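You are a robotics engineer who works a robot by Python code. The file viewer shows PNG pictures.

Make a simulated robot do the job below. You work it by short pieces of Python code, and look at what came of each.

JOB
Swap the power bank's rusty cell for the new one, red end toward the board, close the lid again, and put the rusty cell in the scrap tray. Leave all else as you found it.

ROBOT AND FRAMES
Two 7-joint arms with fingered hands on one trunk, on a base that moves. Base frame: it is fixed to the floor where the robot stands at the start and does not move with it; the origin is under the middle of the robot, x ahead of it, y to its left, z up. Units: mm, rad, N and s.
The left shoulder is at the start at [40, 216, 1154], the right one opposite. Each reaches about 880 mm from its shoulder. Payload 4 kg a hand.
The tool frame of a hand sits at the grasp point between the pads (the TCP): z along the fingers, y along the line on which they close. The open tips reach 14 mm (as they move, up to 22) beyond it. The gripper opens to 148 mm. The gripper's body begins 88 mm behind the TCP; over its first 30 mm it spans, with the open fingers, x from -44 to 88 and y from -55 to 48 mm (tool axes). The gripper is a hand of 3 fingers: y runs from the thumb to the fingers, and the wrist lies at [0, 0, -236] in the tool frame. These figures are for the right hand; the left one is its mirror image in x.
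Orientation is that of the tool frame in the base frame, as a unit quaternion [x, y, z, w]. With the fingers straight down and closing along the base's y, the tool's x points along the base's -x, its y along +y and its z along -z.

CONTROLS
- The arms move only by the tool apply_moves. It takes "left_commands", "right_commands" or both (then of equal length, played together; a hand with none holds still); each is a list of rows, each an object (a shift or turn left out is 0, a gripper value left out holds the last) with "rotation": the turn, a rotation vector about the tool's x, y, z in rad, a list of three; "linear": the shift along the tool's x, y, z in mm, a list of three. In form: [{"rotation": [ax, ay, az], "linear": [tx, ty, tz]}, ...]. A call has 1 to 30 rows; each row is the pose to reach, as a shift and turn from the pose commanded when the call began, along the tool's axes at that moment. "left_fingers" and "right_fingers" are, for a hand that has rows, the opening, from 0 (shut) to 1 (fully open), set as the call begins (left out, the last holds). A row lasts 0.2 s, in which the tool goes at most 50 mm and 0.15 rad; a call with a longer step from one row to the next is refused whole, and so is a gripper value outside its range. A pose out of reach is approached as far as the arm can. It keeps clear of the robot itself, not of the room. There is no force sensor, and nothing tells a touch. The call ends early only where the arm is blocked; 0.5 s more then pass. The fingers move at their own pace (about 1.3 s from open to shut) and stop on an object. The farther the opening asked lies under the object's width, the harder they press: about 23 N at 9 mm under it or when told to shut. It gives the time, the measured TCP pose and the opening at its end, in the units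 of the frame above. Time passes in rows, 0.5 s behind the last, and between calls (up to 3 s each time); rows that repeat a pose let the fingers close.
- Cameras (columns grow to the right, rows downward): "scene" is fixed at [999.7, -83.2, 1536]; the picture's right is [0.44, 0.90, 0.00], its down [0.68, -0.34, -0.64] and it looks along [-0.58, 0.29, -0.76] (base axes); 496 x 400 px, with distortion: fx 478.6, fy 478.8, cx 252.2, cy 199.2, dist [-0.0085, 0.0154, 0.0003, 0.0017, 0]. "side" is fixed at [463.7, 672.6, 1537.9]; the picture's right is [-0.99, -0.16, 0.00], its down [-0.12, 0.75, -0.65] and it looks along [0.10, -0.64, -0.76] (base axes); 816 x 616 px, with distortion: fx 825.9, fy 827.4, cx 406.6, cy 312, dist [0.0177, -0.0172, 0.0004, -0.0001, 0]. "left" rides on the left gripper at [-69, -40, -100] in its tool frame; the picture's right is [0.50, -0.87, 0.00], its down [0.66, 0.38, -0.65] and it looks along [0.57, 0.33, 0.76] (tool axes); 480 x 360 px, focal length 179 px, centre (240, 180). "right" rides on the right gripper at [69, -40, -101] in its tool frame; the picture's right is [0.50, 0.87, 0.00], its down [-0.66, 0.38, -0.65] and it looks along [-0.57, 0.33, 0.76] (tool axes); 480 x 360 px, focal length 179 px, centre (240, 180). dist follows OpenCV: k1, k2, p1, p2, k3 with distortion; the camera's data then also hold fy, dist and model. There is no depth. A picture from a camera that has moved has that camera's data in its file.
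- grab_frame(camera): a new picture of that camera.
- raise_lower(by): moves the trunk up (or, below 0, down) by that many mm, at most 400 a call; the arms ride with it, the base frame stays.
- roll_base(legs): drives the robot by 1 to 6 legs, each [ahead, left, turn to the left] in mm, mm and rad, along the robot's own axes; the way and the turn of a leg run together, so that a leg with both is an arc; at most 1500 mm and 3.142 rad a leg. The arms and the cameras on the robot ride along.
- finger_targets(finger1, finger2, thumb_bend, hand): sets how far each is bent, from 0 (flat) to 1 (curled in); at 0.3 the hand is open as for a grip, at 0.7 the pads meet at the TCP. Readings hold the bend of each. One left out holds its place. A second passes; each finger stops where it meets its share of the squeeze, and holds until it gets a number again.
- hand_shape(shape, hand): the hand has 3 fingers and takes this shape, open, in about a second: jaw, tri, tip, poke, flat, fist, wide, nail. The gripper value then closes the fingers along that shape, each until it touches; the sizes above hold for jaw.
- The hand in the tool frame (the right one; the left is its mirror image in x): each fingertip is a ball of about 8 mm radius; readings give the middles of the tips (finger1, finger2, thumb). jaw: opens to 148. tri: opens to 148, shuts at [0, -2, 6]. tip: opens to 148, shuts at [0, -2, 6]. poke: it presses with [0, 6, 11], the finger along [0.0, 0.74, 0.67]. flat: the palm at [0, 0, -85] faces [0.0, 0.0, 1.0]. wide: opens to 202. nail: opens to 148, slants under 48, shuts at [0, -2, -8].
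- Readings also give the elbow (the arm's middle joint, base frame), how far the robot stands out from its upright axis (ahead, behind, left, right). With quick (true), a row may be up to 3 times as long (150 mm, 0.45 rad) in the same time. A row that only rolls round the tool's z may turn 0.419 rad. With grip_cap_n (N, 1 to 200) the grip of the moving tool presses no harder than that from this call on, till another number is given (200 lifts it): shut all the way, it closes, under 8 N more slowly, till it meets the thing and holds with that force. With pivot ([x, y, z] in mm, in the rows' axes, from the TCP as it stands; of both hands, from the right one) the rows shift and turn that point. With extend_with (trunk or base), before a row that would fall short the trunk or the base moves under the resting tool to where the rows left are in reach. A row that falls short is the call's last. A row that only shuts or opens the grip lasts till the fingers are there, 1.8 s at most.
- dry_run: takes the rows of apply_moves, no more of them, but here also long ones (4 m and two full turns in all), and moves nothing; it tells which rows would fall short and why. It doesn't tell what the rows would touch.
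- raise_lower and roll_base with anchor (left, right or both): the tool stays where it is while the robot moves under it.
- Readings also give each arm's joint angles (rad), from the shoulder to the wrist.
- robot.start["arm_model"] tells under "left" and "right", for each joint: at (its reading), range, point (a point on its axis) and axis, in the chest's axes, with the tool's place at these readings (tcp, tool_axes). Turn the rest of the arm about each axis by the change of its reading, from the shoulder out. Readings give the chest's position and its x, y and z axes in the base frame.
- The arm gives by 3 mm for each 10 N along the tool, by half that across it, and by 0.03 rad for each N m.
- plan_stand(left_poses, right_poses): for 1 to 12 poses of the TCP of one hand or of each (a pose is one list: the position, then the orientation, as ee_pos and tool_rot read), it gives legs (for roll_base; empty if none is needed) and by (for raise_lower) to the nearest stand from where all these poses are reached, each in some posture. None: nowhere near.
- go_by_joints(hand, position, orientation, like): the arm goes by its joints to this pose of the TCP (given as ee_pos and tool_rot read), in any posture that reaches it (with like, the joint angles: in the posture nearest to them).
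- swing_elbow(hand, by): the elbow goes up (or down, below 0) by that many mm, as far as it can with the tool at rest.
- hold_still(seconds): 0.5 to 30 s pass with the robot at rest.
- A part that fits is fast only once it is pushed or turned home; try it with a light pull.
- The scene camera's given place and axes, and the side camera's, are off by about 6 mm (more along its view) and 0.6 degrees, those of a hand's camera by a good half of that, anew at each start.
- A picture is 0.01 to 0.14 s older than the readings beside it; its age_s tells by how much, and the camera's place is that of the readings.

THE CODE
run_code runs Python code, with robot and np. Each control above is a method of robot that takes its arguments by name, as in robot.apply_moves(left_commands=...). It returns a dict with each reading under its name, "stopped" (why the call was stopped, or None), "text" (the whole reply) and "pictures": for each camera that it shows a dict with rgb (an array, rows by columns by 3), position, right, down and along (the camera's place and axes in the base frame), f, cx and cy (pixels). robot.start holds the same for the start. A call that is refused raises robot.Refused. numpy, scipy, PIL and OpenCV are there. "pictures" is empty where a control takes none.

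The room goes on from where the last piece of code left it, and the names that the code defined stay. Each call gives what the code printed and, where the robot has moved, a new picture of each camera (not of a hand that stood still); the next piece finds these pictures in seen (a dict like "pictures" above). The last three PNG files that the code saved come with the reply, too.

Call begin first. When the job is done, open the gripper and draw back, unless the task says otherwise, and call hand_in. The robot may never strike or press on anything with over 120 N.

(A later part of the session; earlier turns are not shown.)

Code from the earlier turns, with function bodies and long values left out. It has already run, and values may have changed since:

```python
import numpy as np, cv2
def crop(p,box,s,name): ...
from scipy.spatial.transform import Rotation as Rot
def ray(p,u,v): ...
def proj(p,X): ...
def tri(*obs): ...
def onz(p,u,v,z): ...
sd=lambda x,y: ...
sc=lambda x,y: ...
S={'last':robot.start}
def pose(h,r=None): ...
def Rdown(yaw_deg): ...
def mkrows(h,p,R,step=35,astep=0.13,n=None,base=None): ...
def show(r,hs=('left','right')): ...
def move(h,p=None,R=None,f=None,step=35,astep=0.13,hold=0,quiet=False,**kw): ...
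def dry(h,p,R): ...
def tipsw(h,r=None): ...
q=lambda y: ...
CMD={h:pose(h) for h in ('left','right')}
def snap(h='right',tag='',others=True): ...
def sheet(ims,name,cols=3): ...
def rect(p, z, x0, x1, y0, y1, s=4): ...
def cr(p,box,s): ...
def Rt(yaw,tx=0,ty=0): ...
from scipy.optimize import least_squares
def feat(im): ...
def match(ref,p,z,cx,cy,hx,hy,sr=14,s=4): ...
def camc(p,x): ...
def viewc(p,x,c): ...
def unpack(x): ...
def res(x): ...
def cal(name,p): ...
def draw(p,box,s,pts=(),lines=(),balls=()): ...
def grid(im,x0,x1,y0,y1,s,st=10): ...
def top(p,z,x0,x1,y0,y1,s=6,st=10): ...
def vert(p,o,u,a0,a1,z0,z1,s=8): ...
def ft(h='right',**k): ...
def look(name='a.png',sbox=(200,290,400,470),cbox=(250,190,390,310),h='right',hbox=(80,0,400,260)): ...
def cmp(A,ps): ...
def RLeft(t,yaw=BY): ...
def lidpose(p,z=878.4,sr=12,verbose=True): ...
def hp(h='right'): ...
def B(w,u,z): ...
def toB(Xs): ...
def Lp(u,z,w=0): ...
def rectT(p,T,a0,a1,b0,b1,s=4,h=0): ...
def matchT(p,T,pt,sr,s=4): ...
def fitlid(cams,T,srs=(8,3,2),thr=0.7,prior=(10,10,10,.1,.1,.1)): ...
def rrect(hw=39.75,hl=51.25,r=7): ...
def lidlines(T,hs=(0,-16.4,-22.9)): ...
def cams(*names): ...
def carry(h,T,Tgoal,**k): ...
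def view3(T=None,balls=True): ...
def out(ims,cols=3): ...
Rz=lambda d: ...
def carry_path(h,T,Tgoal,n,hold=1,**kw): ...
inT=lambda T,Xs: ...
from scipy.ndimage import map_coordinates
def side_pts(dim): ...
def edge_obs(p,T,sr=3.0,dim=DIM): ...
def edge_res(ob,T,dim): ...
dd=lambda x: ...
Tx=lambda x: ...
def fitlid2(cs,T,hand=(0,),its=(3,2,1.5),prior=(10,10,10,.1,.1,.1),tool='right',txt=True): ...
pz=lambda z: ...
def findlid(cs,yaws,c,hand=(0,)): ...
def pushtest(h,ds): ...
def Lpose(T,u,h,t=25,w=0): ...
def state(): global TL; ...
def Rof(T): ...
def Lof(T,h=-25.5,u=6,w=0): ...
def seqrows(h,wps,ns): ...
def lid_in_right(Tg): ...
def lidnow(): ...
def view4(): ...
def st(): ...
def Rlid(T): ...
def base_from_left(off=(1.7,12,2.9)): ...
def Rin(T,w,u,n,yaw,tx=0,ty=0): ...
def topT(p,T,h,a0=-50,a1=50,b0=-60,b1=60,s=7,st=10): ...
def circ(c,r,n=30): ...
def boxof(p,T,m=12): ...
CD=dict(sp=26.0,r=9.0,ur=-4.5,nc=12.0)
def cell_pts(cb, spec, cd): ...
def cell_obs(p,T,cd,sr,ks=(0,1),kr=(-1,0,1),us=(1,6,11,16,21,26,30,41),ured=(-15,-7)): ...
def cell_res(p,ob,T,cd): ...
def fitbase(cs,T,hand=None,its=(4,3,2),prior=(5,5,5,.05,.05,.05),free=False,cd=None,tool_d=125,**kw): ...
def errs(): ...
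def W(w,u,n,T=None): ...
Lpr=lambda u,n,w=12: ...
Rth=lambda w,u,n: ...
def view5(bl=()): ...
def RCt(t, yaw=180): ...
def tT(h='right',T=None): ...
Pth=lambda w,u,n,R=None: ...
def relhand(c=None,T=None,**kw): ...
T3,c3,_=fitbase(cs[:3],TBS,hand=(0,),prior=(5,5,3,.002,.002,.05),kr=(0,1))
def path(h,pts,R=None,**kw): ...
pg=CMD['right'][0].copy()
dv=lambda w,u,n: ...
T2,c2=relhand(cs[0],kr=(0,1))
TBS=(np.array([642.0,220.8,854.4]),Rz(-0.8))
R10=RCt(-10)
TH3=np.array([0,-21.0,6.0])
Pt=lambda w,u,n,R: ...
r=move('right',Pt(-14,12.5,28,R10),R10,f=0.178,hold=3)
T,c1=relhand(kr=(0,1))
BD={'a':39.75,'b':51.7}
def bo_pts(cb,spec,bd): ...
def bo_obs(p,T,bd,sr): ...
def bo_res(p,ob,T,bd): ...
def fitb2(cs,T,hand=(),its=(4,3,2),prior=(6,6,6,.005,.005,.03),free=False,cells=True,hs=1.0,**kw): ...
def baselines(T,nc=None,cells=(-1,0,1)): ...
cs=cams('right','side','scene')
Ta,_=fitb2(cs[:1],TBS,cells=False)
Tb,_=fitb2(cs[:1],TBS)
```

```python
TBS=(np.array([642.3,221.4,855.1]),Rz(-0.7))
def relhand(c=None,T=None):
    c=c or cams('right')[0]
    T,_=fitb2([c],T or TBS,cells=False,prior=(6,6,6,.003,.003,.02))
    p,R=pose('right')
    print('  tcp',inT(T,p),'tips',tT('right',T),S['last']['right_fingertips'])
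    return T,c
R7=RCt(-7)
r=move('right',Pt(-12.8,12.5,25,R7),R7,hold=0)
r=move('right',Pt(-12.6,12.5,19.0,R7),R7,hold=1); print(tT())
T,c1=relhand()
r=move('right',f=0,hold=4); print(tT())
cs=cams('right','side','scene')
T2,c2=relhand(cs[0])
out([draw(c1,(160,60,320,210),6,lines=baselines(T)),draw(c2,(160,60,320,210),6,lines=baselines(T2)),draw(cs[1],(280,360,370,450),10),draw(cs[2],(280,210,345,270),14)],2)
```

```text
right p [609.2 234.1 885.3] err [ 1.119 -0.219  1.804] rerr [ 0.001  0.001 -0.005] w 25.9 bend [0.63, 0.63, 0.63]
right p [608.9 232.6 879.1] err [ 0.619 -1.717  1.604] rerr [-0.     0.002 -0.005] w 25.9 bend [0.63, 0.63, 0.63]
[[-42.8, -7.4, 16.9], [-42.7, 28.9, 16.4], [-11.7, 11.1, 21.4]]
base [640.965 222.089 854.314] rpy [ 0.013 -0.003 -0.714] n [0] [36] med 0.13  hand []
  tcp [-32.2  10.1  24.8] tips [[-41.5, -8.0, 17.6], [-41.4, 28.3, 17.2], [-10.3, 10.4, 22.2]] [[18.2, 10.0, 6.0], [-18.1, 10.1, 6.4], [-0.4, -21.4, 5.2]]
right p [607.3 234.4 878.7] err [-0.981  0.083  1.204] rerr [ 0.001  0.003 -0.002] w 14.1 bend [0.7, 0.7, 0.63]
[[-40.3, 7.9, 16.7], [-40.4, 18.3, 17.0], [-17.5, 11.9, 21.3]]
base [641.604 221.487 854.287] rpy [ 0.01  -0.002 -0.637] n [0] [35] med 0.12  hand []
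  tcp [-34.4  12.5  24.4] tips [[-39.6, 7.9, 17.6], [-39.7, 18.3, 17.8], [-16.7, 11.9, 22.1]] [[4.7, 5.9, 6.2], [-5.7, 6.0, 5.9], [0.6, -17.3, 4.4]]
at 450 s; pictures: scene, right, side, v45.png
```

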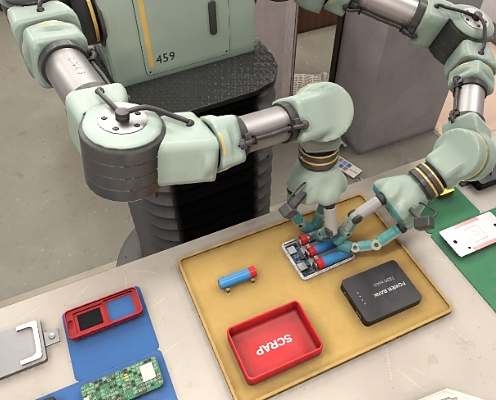

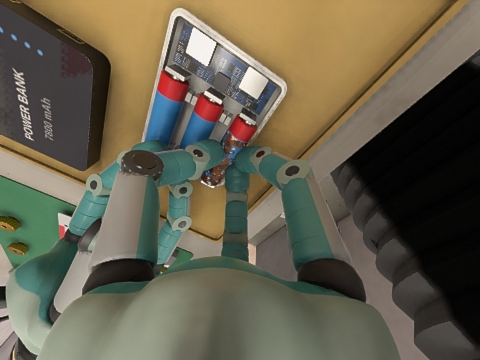

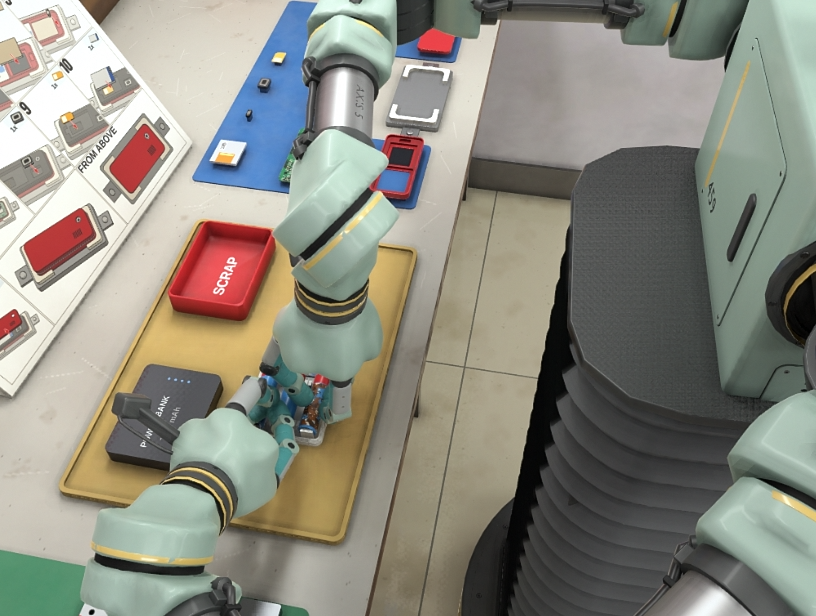

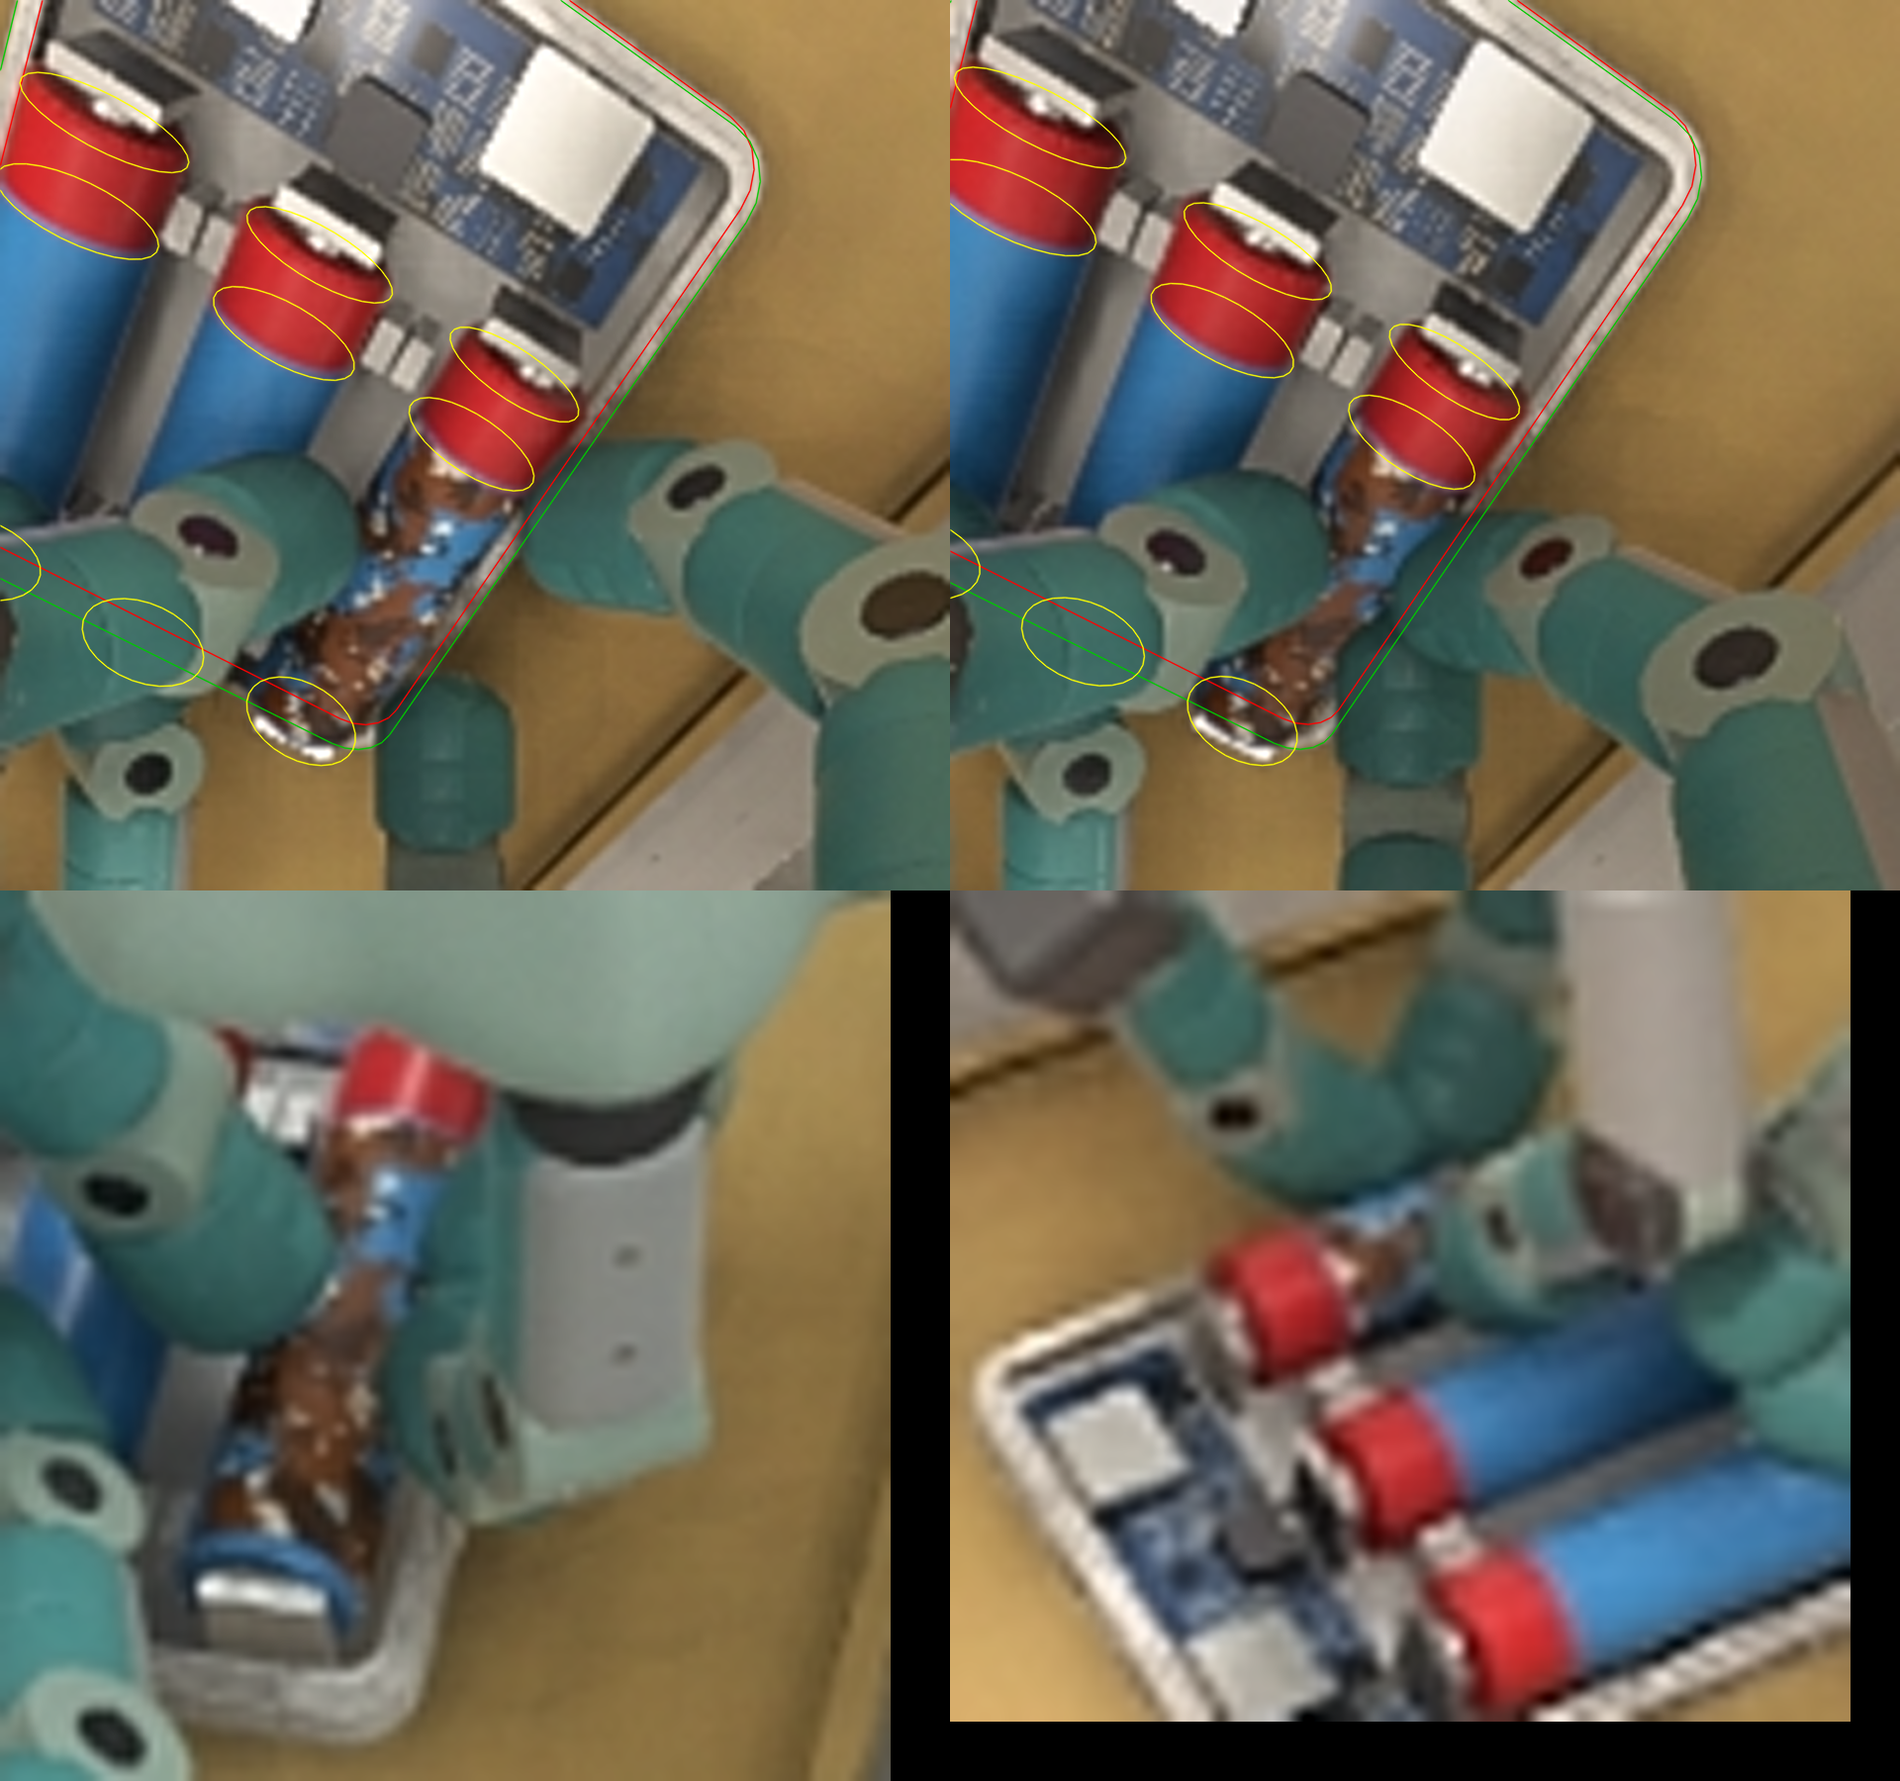

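```python
R8=RCt(-8)
r=move('right',CMD['right'][0]+[-1.5,0,7],R8,f=0.23,hold=2)
r=move('right',Pt(-14.3,12.5,26,R8),R8,f=0.17,hold=3)
T,c1=relhand()
r=move('right',Pt(-14.3,12.5,20,R8),R8,hold=0)
T,c1=relhand()
r=move('right',Pt(-14.3,12.5,17,R8),R8,hold=1); print(tT())
T,c1=relhand()
out([draw(c1,(160,60,320,210),6,lines=baselines(T))],1)
```

```text
right p [606.7 233.7 885.1] err [-0.081 -0.617  0.604] rerr [-0.     0.002 -0.003] w 35.9 bend [0.61, 0.61, 0.6]
right p [606.5 233.8 885. ] err [-0.025 -0.538  0.881] rerr [-0.     0.002 -0.003] w 24.3 bend [0.63, 0.63, 0.63]
base [642.949 220.026 854.923] rpy [ 0.011 -0.007 -0.697] n [0] [36] med 0.11  hand []
  tcp [-36.6  13.3  30.1] tips [[-45.7, -4.3, 22.9], [-45.4, 30.8, 22.5], [-15.2, 13.1, 26.1]] [[17.7, 9.9, 5.9], [-17.4, 9.8, 6.3], [0.2, -20.7, 6.9]]
right p [606.1 233.7 878.2] err [-0.425 -0.638  0.081] rerr [-0.002  0.001 -0.003] w 24.5 bend [0.63, 0.63, 0.63]
base [642.463 221.347 854.96 ] rpy [ 0.013 -0.001 -0.633] n [0] [36] med 0.11  hand []
  tcp [-36.5  12.   23.2] tips [[-45.6, -5.7, 16.1], [-45.3, 29.4, 15.6], [-15.7, 11.6, 19.6]] [[17.7, 9.9, 5.9], [-17.4, 9.8, 6.3], [0.3, -20.1, 6.5]]
right p [607.2 234.2 877.3] err [ 0.675 -0.138  2.181] rerr [-0.    -0.    -0.003] w 25.0 bend [0.63, 0.63, 0.63]
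[[-44.3, -5.3, 15.0], [-44.0, 29.8, 14.6], [-14.4, 12.0, 18.6]]
base [642.188 221.788 854.751] rpy [ 0.013 -0.003 -0.588] n [0] [36] med 0.1  hand []
  tcp [-35.1  12.1  22.5] tips [[-44.2, -5.6, 15.3], [-43.8, 29.5, 14.9], [-14.3, 11.6, 18.9]] [[17.7, 9.9, 5.9], [-17.4, 9.8, 6.3], [0.3, -20.1, 6.5]]
at 453 s; pictures: scene, right, side, v46.png
```

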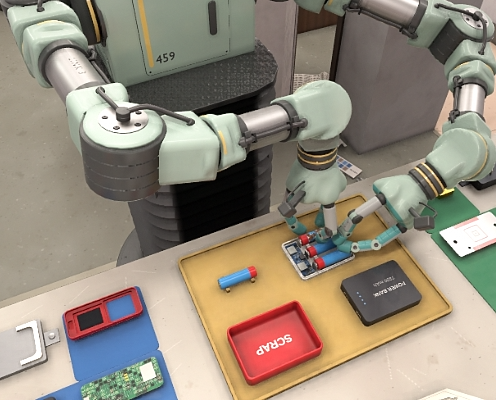

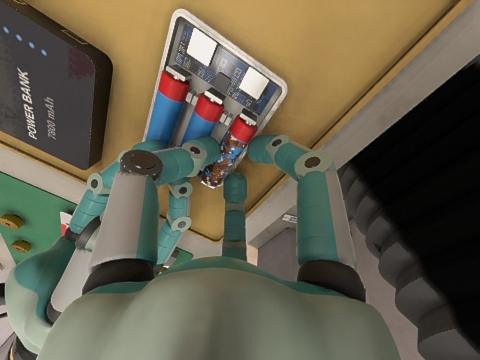

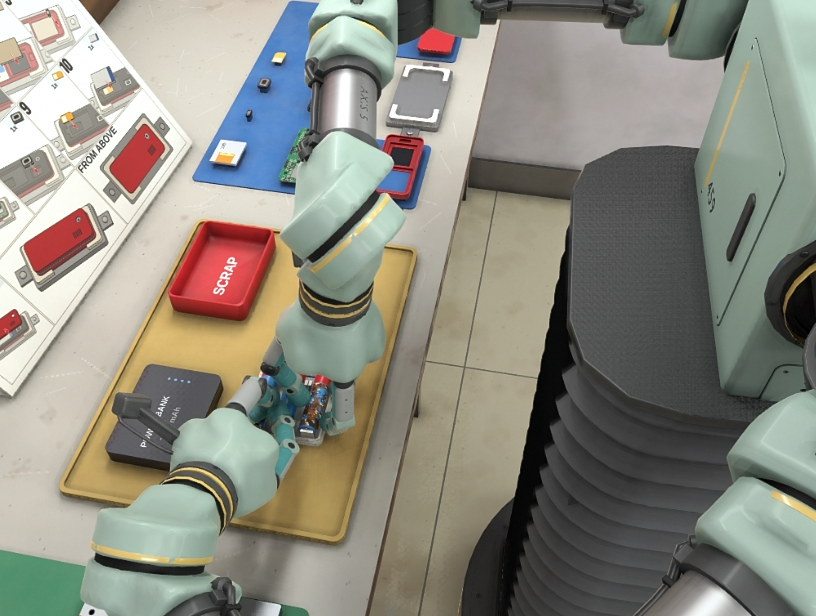

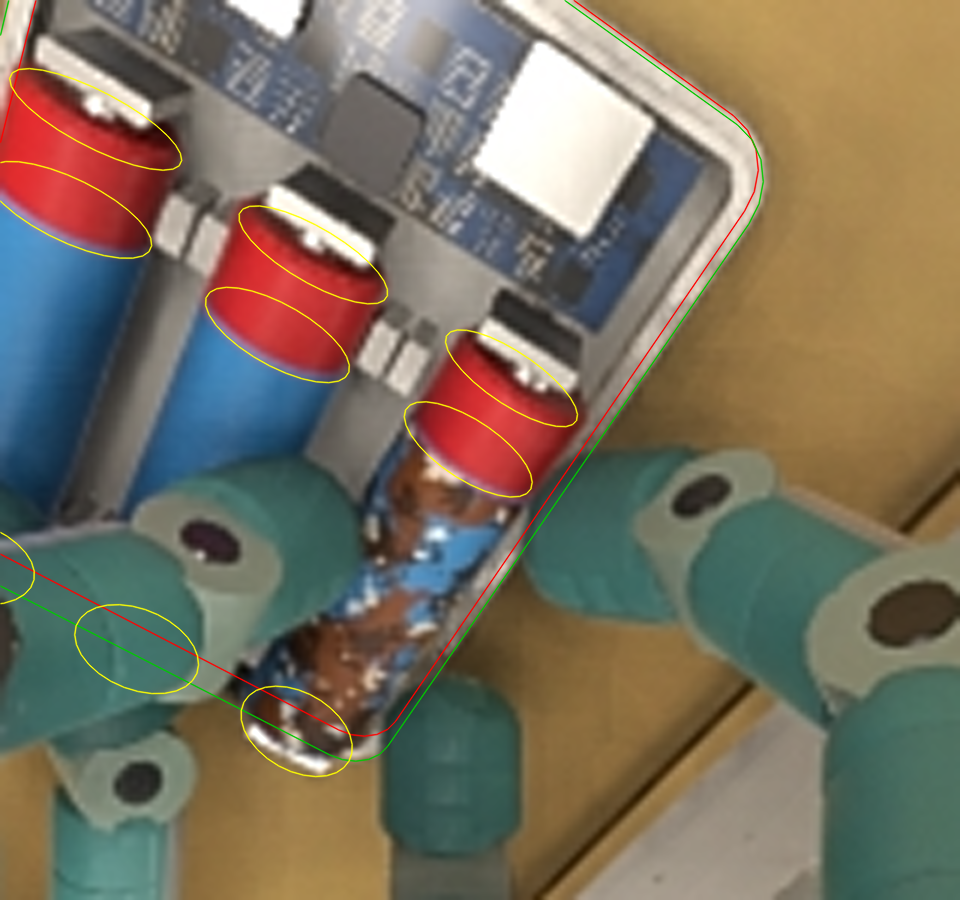

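```python
r=move('right',Pt(-13.8,12.5,16.5,R8),R8,f=0,hold=4); print(tT())
cs=cams('right','side','scene')
T2,c2=relhand(cs[0])
out([draw(c2,(160,60,320,210),6,lines=baselines(T2)),draw(cs[1],(280,360,370,450),10)],2)
```

```text
right p [606.4 233.2 877.7] err [-0.625 -1.132  3.081] rerr [ 0.001  0.004 -0.003] w 14.3 bend [0.69, 0.69, 0.62]
[[-43.2, 4.8, 15.5], [-43.0, 18.1, 15.3], [-13.8, 10.8, 20.6]]
base [642.918 221.295 854.408] rpy [-0.002  0.001 -0.693] n [0] [35] med 0.06  hand []
  tcp [-36.7  11.5  23.3] tips [[-43.8, 4.9, 16.2], [-43.6, 18.2, 16.0], [-14.4, 10.9, 21.3]] [[6.6, 8.0, 6.1], [-6.7, 7.9, 6.3], [0.5, -21.8, 5.0]]
at 460 s; pictures: scene, right, side, v47.png
```

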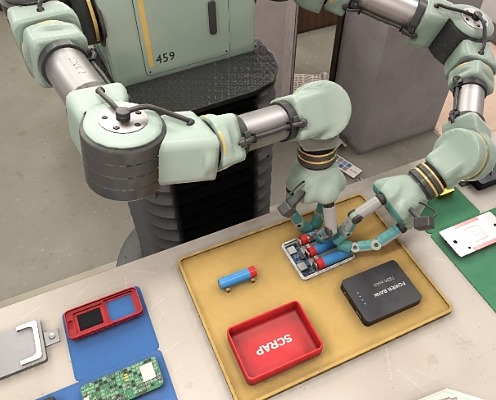

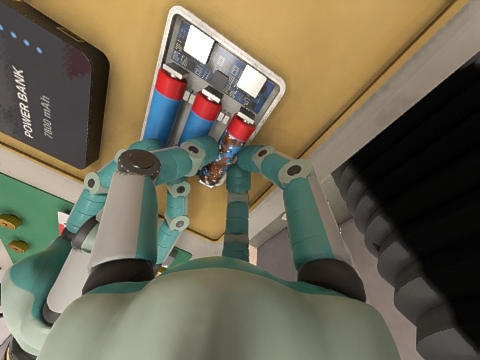

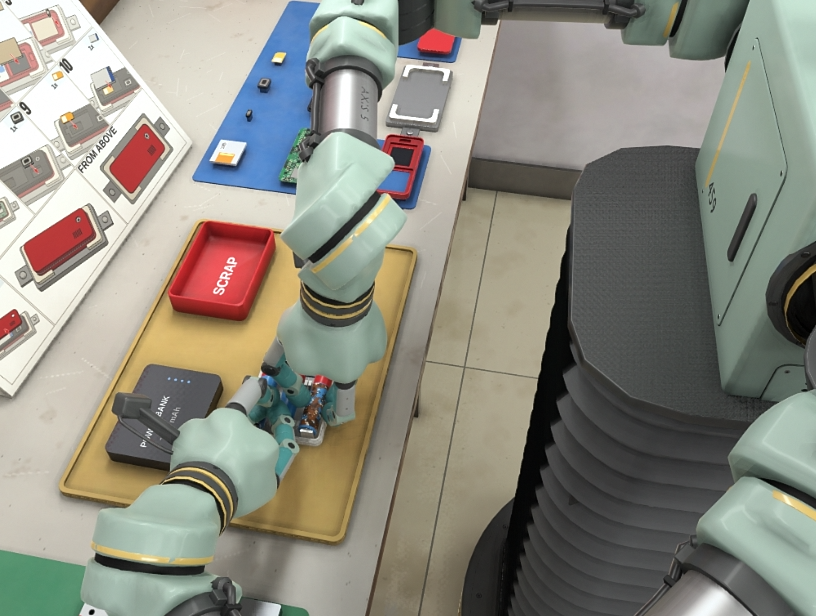

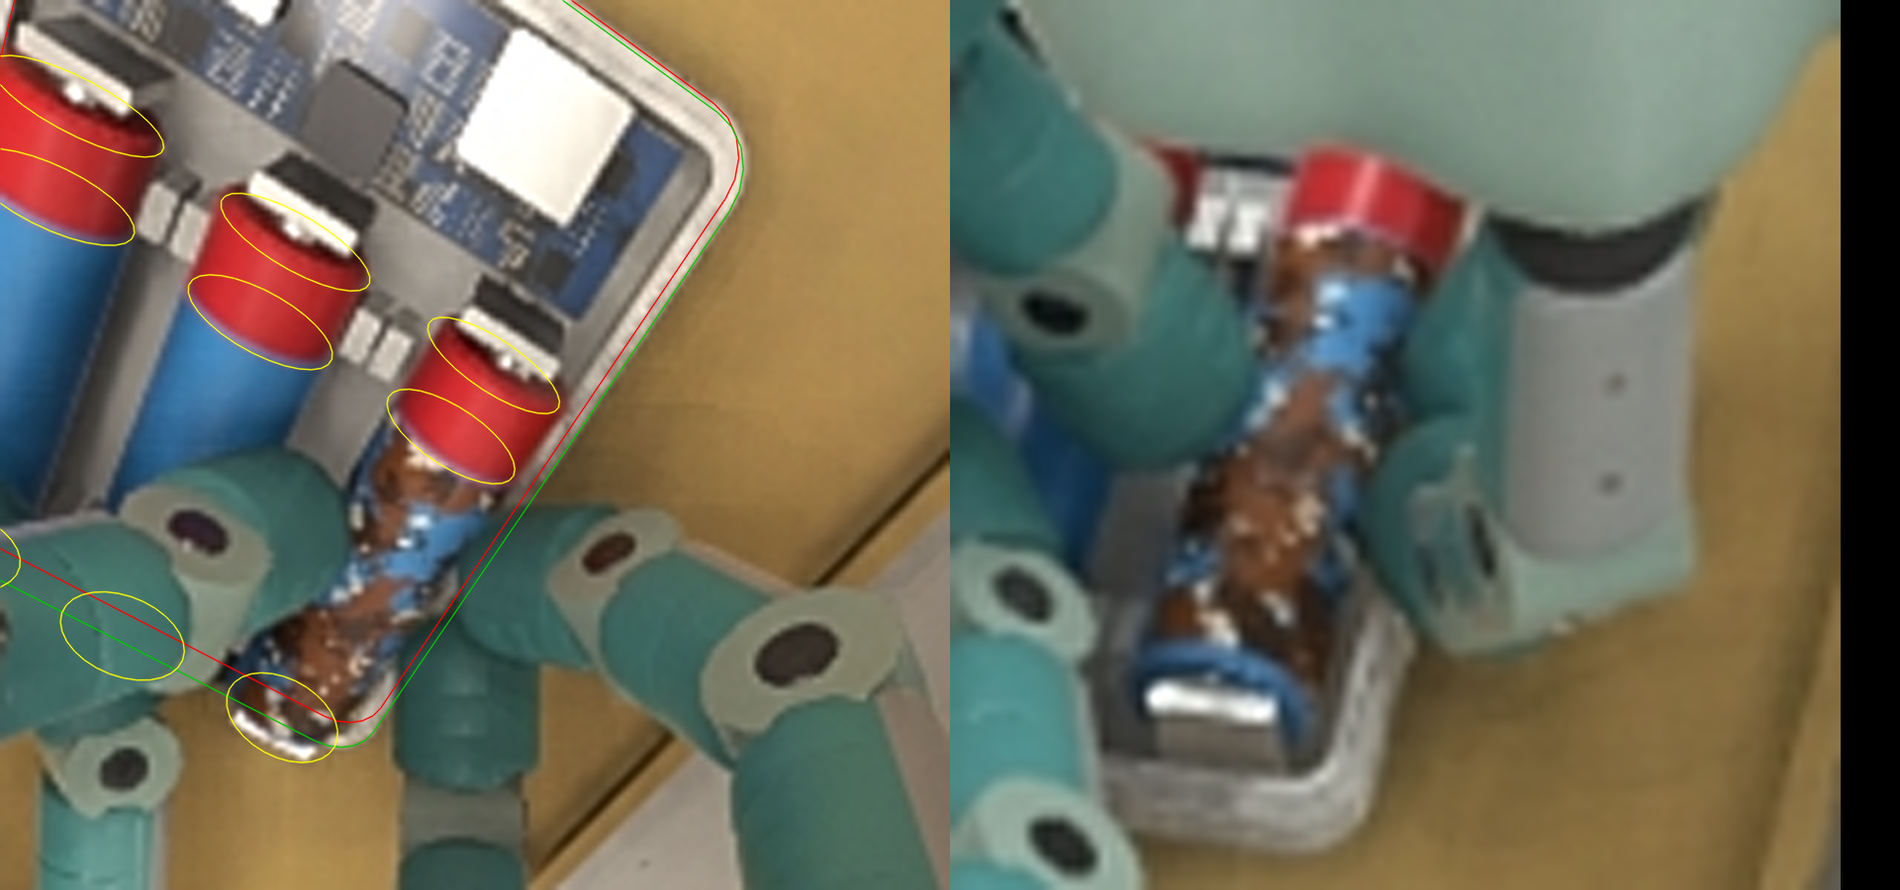

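```python
R4=RCt(-4.5)
r=move('right',Pt(-12.8,12.5,17.0,R4),R4,hold=2,astep=0.03); print(tT())
cs=cams('right','side','scene')
T2,c2=relhand(cs[0])
out([draw(c2,(160,60,320,210),6,lines=baselines(T2)),draw(cs[1],(280,360,370,450),10)],2)
```

```text
right p [607.6 233.4 878.9] err [-0.649 -0.917  2.466] rerr [-0.001  0.006 -0.001] w 14.3 bend [0.7, 0.7, 0.62]
[[-40.5, 5.5, 17.2], [-40.0, 18.5, 17.2], [-15.0, 11.6, 20.6]]
base [642.919 221.382 854.499] rpy [ 0.013 -0.007 -0.677] n [0] [36] med 0.15  hand []
  tcp [-35.5  11.6  24.4] tips [[-41.1, 5.5, 17.8], [-40.6, 18.5, 17.8], [-15.6, 11.6, 21.2]] [[6.1, 6.1, 6.2], [-6.9, 5.6, 6.2], [0.0, -19.6, 4.6]]
at 463 s; pictures: scene, right, side, v48.png
```

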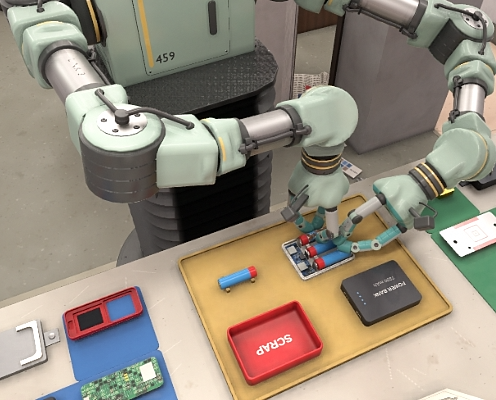

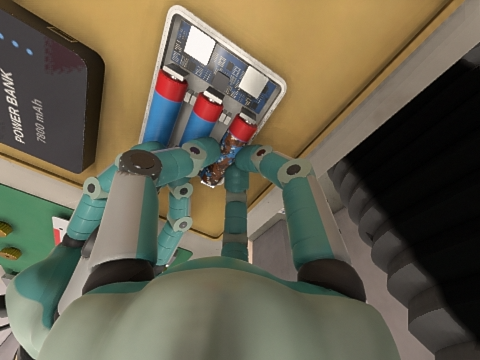

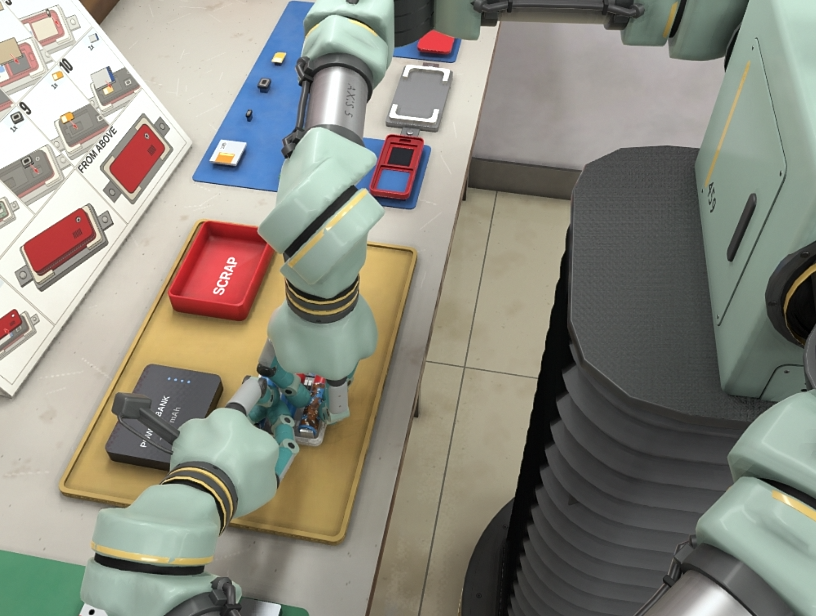

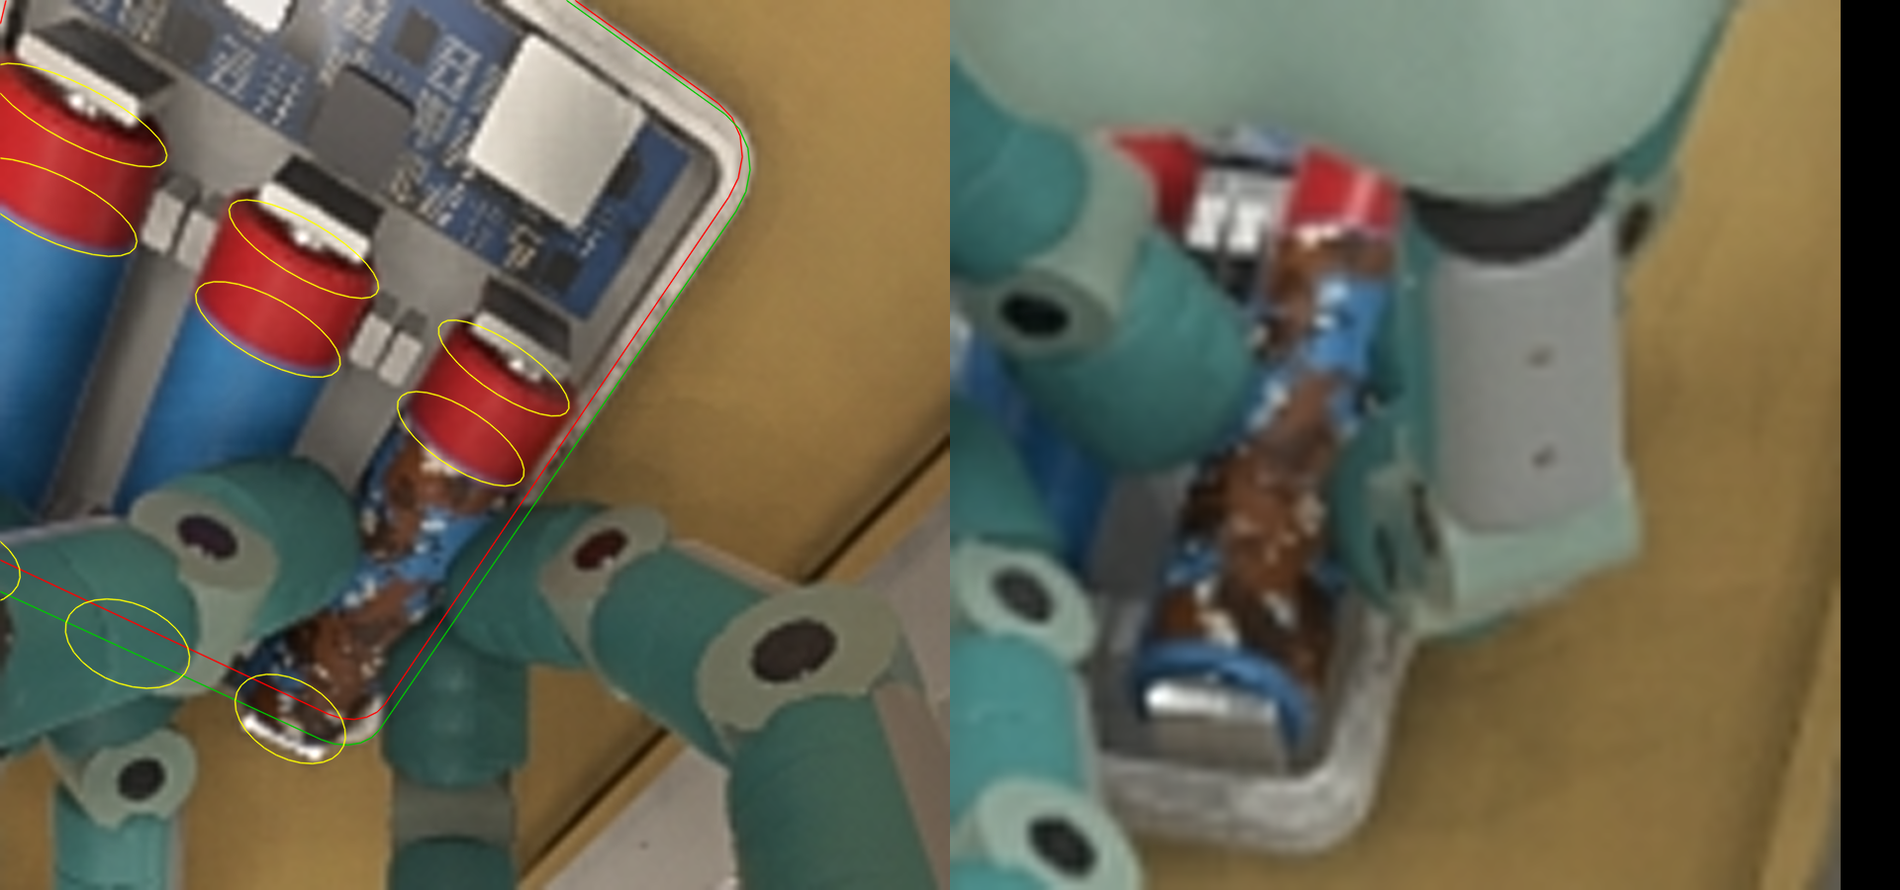

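```python
pg=CMD['right'][0].copy()
r=path('right',[pg+dv(*d) for d in [(0,0,2),(0,0,4),(0,0,6),(0,0,6)]])
print(tT())
cs=cams('right','side','scene')
T2,c2=relhand(cs[0])
out([draw(c2,(160,60,320,210),6,lines=baselines(T2)),draw(cs[1],(280,360,370,450),10),draw(cs[2],(280,210,345,270),14)],2)
```

```text
right p [607.2 233.2 883.8] err [-1.049 -1.117  1.366] rerr [ 0.002  0.006 -0.   ] w 11.3 bend [0.7, 0.7, 0.64]
[[-39.0, 5.4, 22.1], [-38.5, 17.6, 21.5], [-19.2, 11.4, 25.9]]
base [644.318 221.296 855.463] rpy [ 0.019 -0.005 -0.508] n [0] [35] med 0.11  hand []
  tcp [-37.2  11.6  28.3] tips [[-41.0, 5.6, 21.7], [-40.5, 17.8, 21.1], [-21.2, 11.5, 25.6]] [[6.0, 4.2, 6.3], [-6.2, 3.8, 7.0], [0.0, -15.8, 3.9]]
at 464 s; pictures: scene, right, side, v49.png
```

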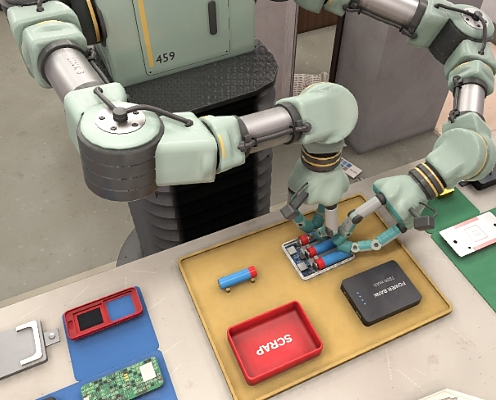

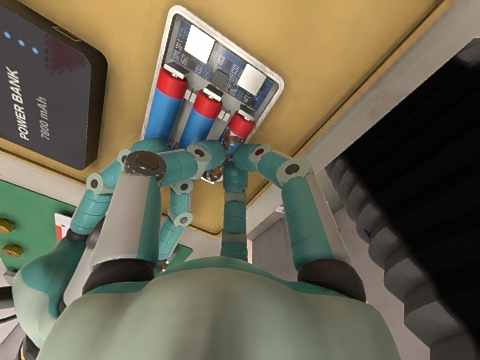

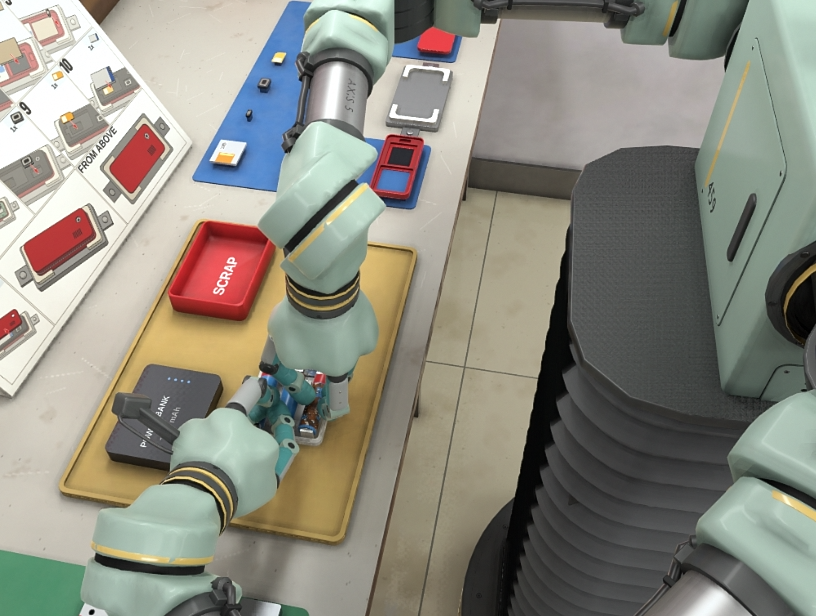

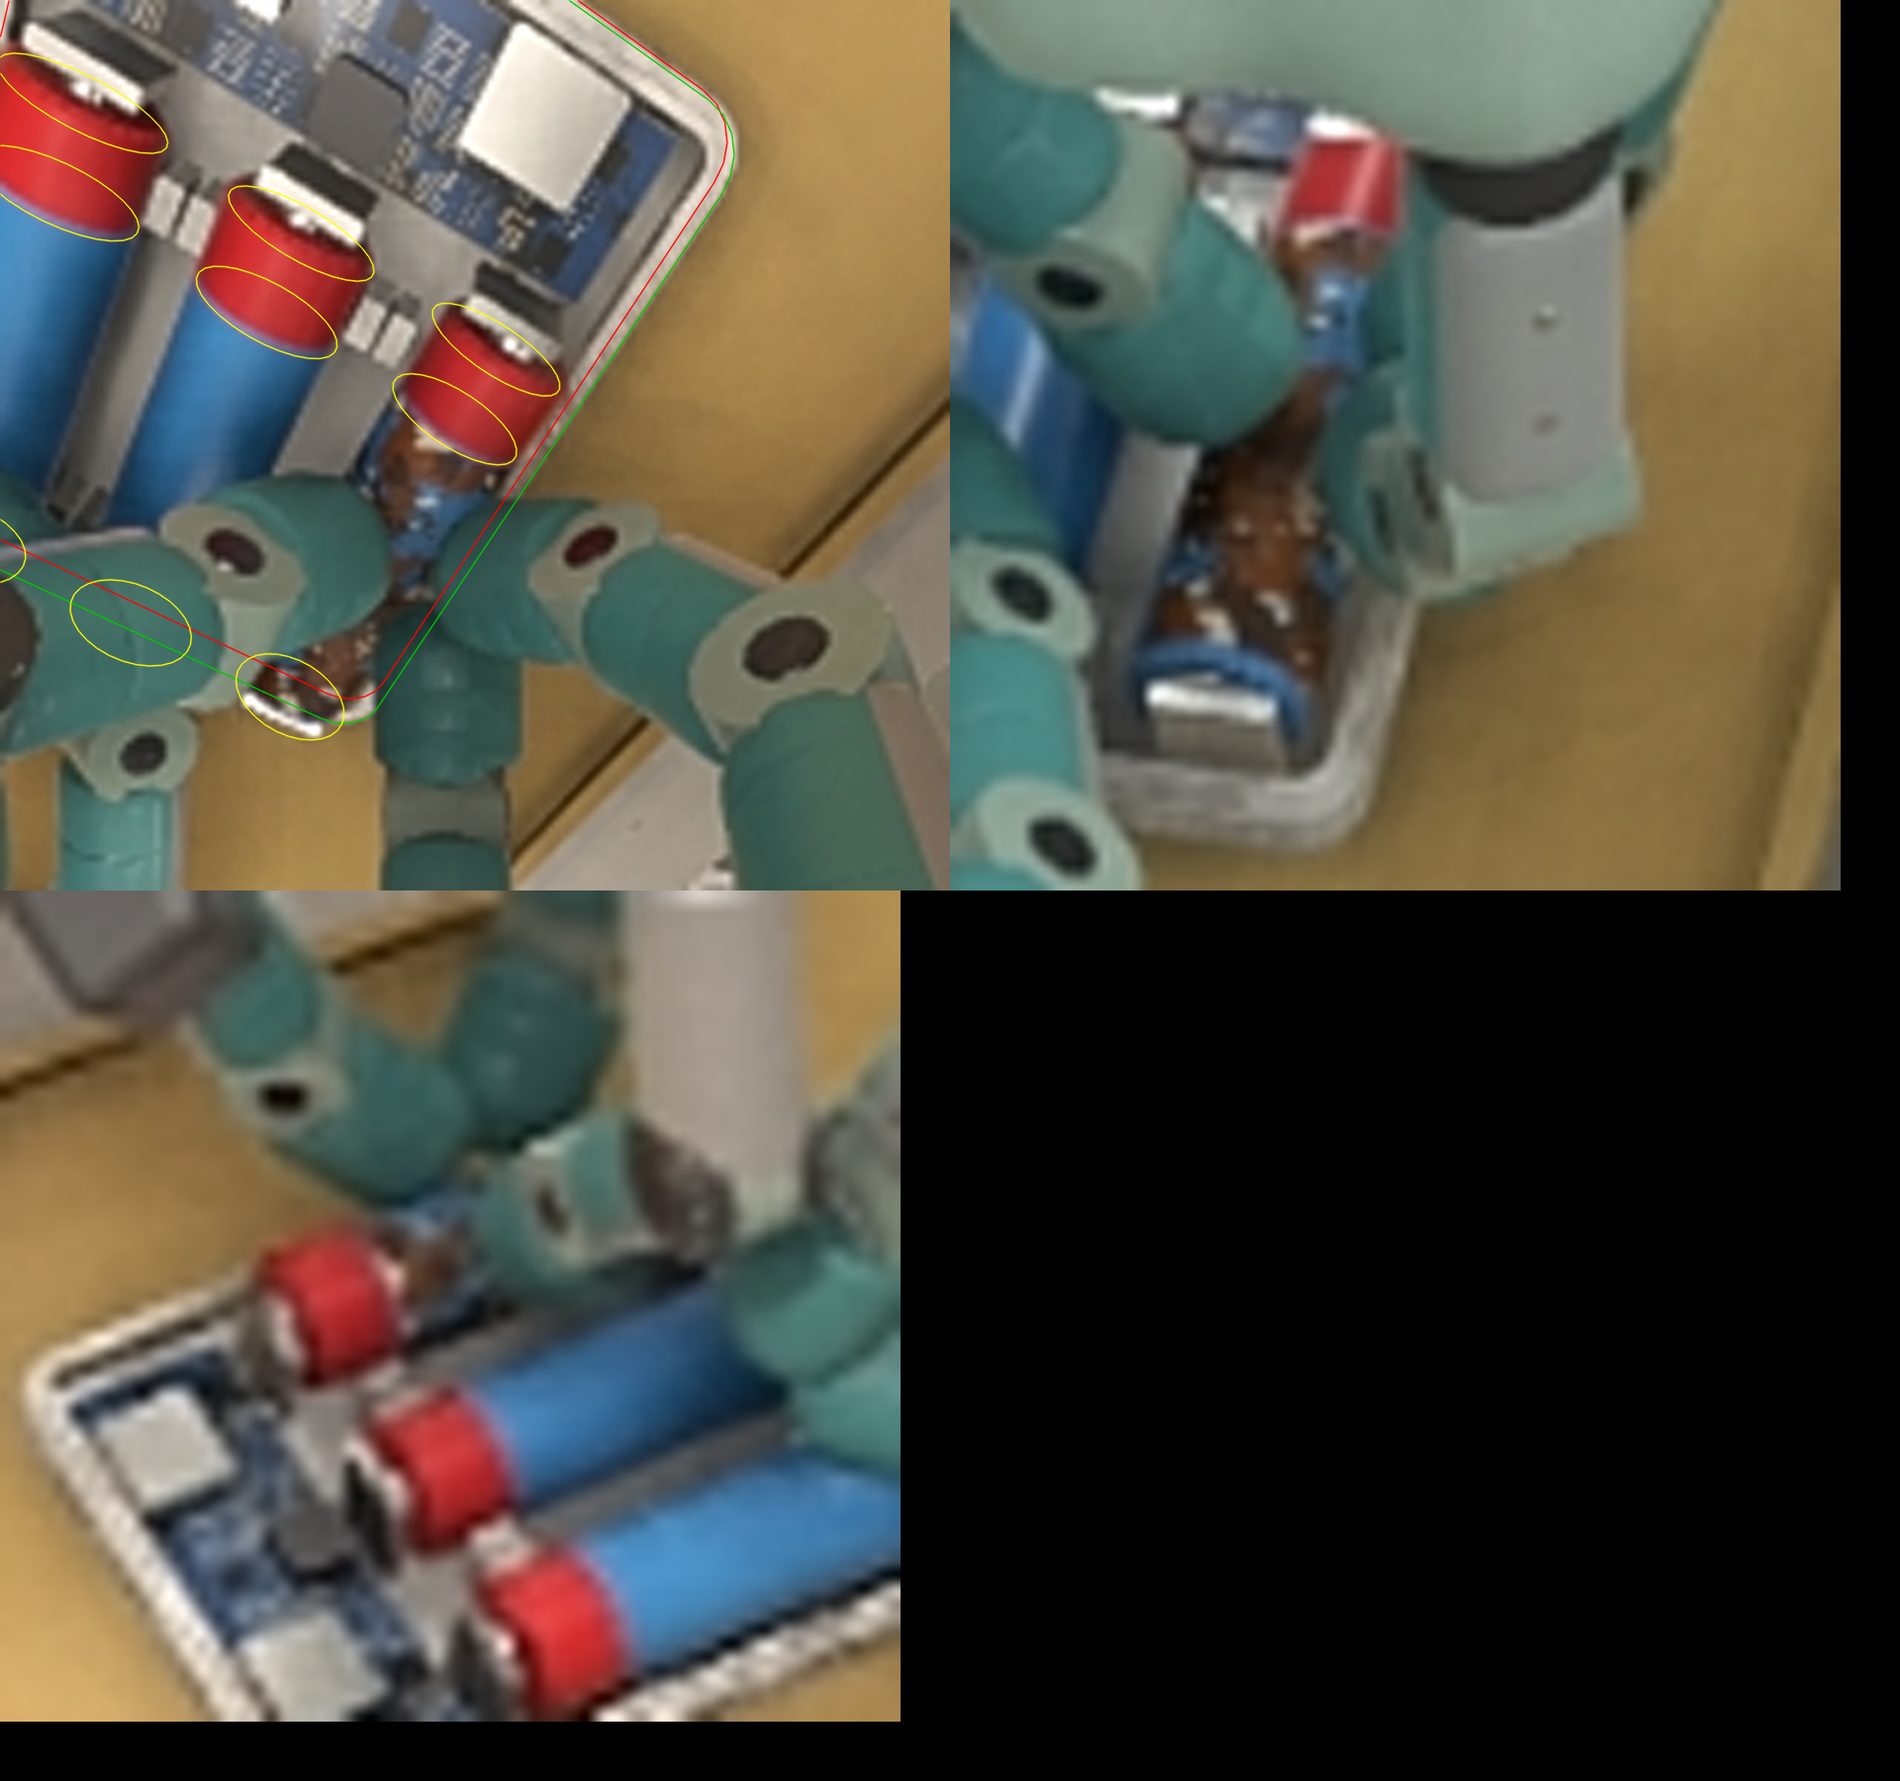

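```python
r=move('right',CMD['right'][0]+[0,0,3],f=0.23,hold=2)
pl=CMD['left'][0].copy()
r=move('left',pl+[0,0,6],hold=0); r=move('left',pl+[0,0,14],hold=1); print(tT('left'))
R5=RCt(-4)
r=move('right',Pt(-14.3,12.5,27,R5),R5,f=0.17,hold=3)
T,c1=relhand()
```

```text
right p [608.8 234.3 887.4] err [ 0.551 -0.017  1.966] rerr [ 0.002  0.004 -0.   ] w 34.0 bend [0.61, 0.61, 0.61]
left p [657.6 258.8 886.3] err [ 4.579 -0.675 -0.215] rerr [0.    0.001 0.003] w 0.0 bend [0.71, 0.71, 0.7]
left p [654.5 258.9 892.4] err [ 1.479 -0.575 -2.115] rerr [0.004 0.003 0.002] w 0.0 bend [0.71, 0.71, 0.7]
[[16.7, 32.0, 32.7], [5.9, 33.0, 33.3], [11.4, 27.8, 40.8]]
right p [607.8 234.2 887.3] err [ 1.012 -0.135  0.68 ] rerr [ 0.    -0.004 -0.001] w 26.4 bend [0.64, 0.64, 0.63]
base [643.03  221.784 855.468] rpy [ 0.    -0.005 -0.506] n [0] [38] med 0.12  hand []
  tcp [-35.3  12.1  31.8] tips [[-44.6, -5.9, 26.6], [-45.0, 29.9, 26.5], [-13.9, 12.5, 27.2]] [[18.0, 9.6, 4.5], [-17.8, 10.1, 4.6], [-0.5, -21.0, 6.2]]
at 468 s; pictures: scene, right, left, side
```

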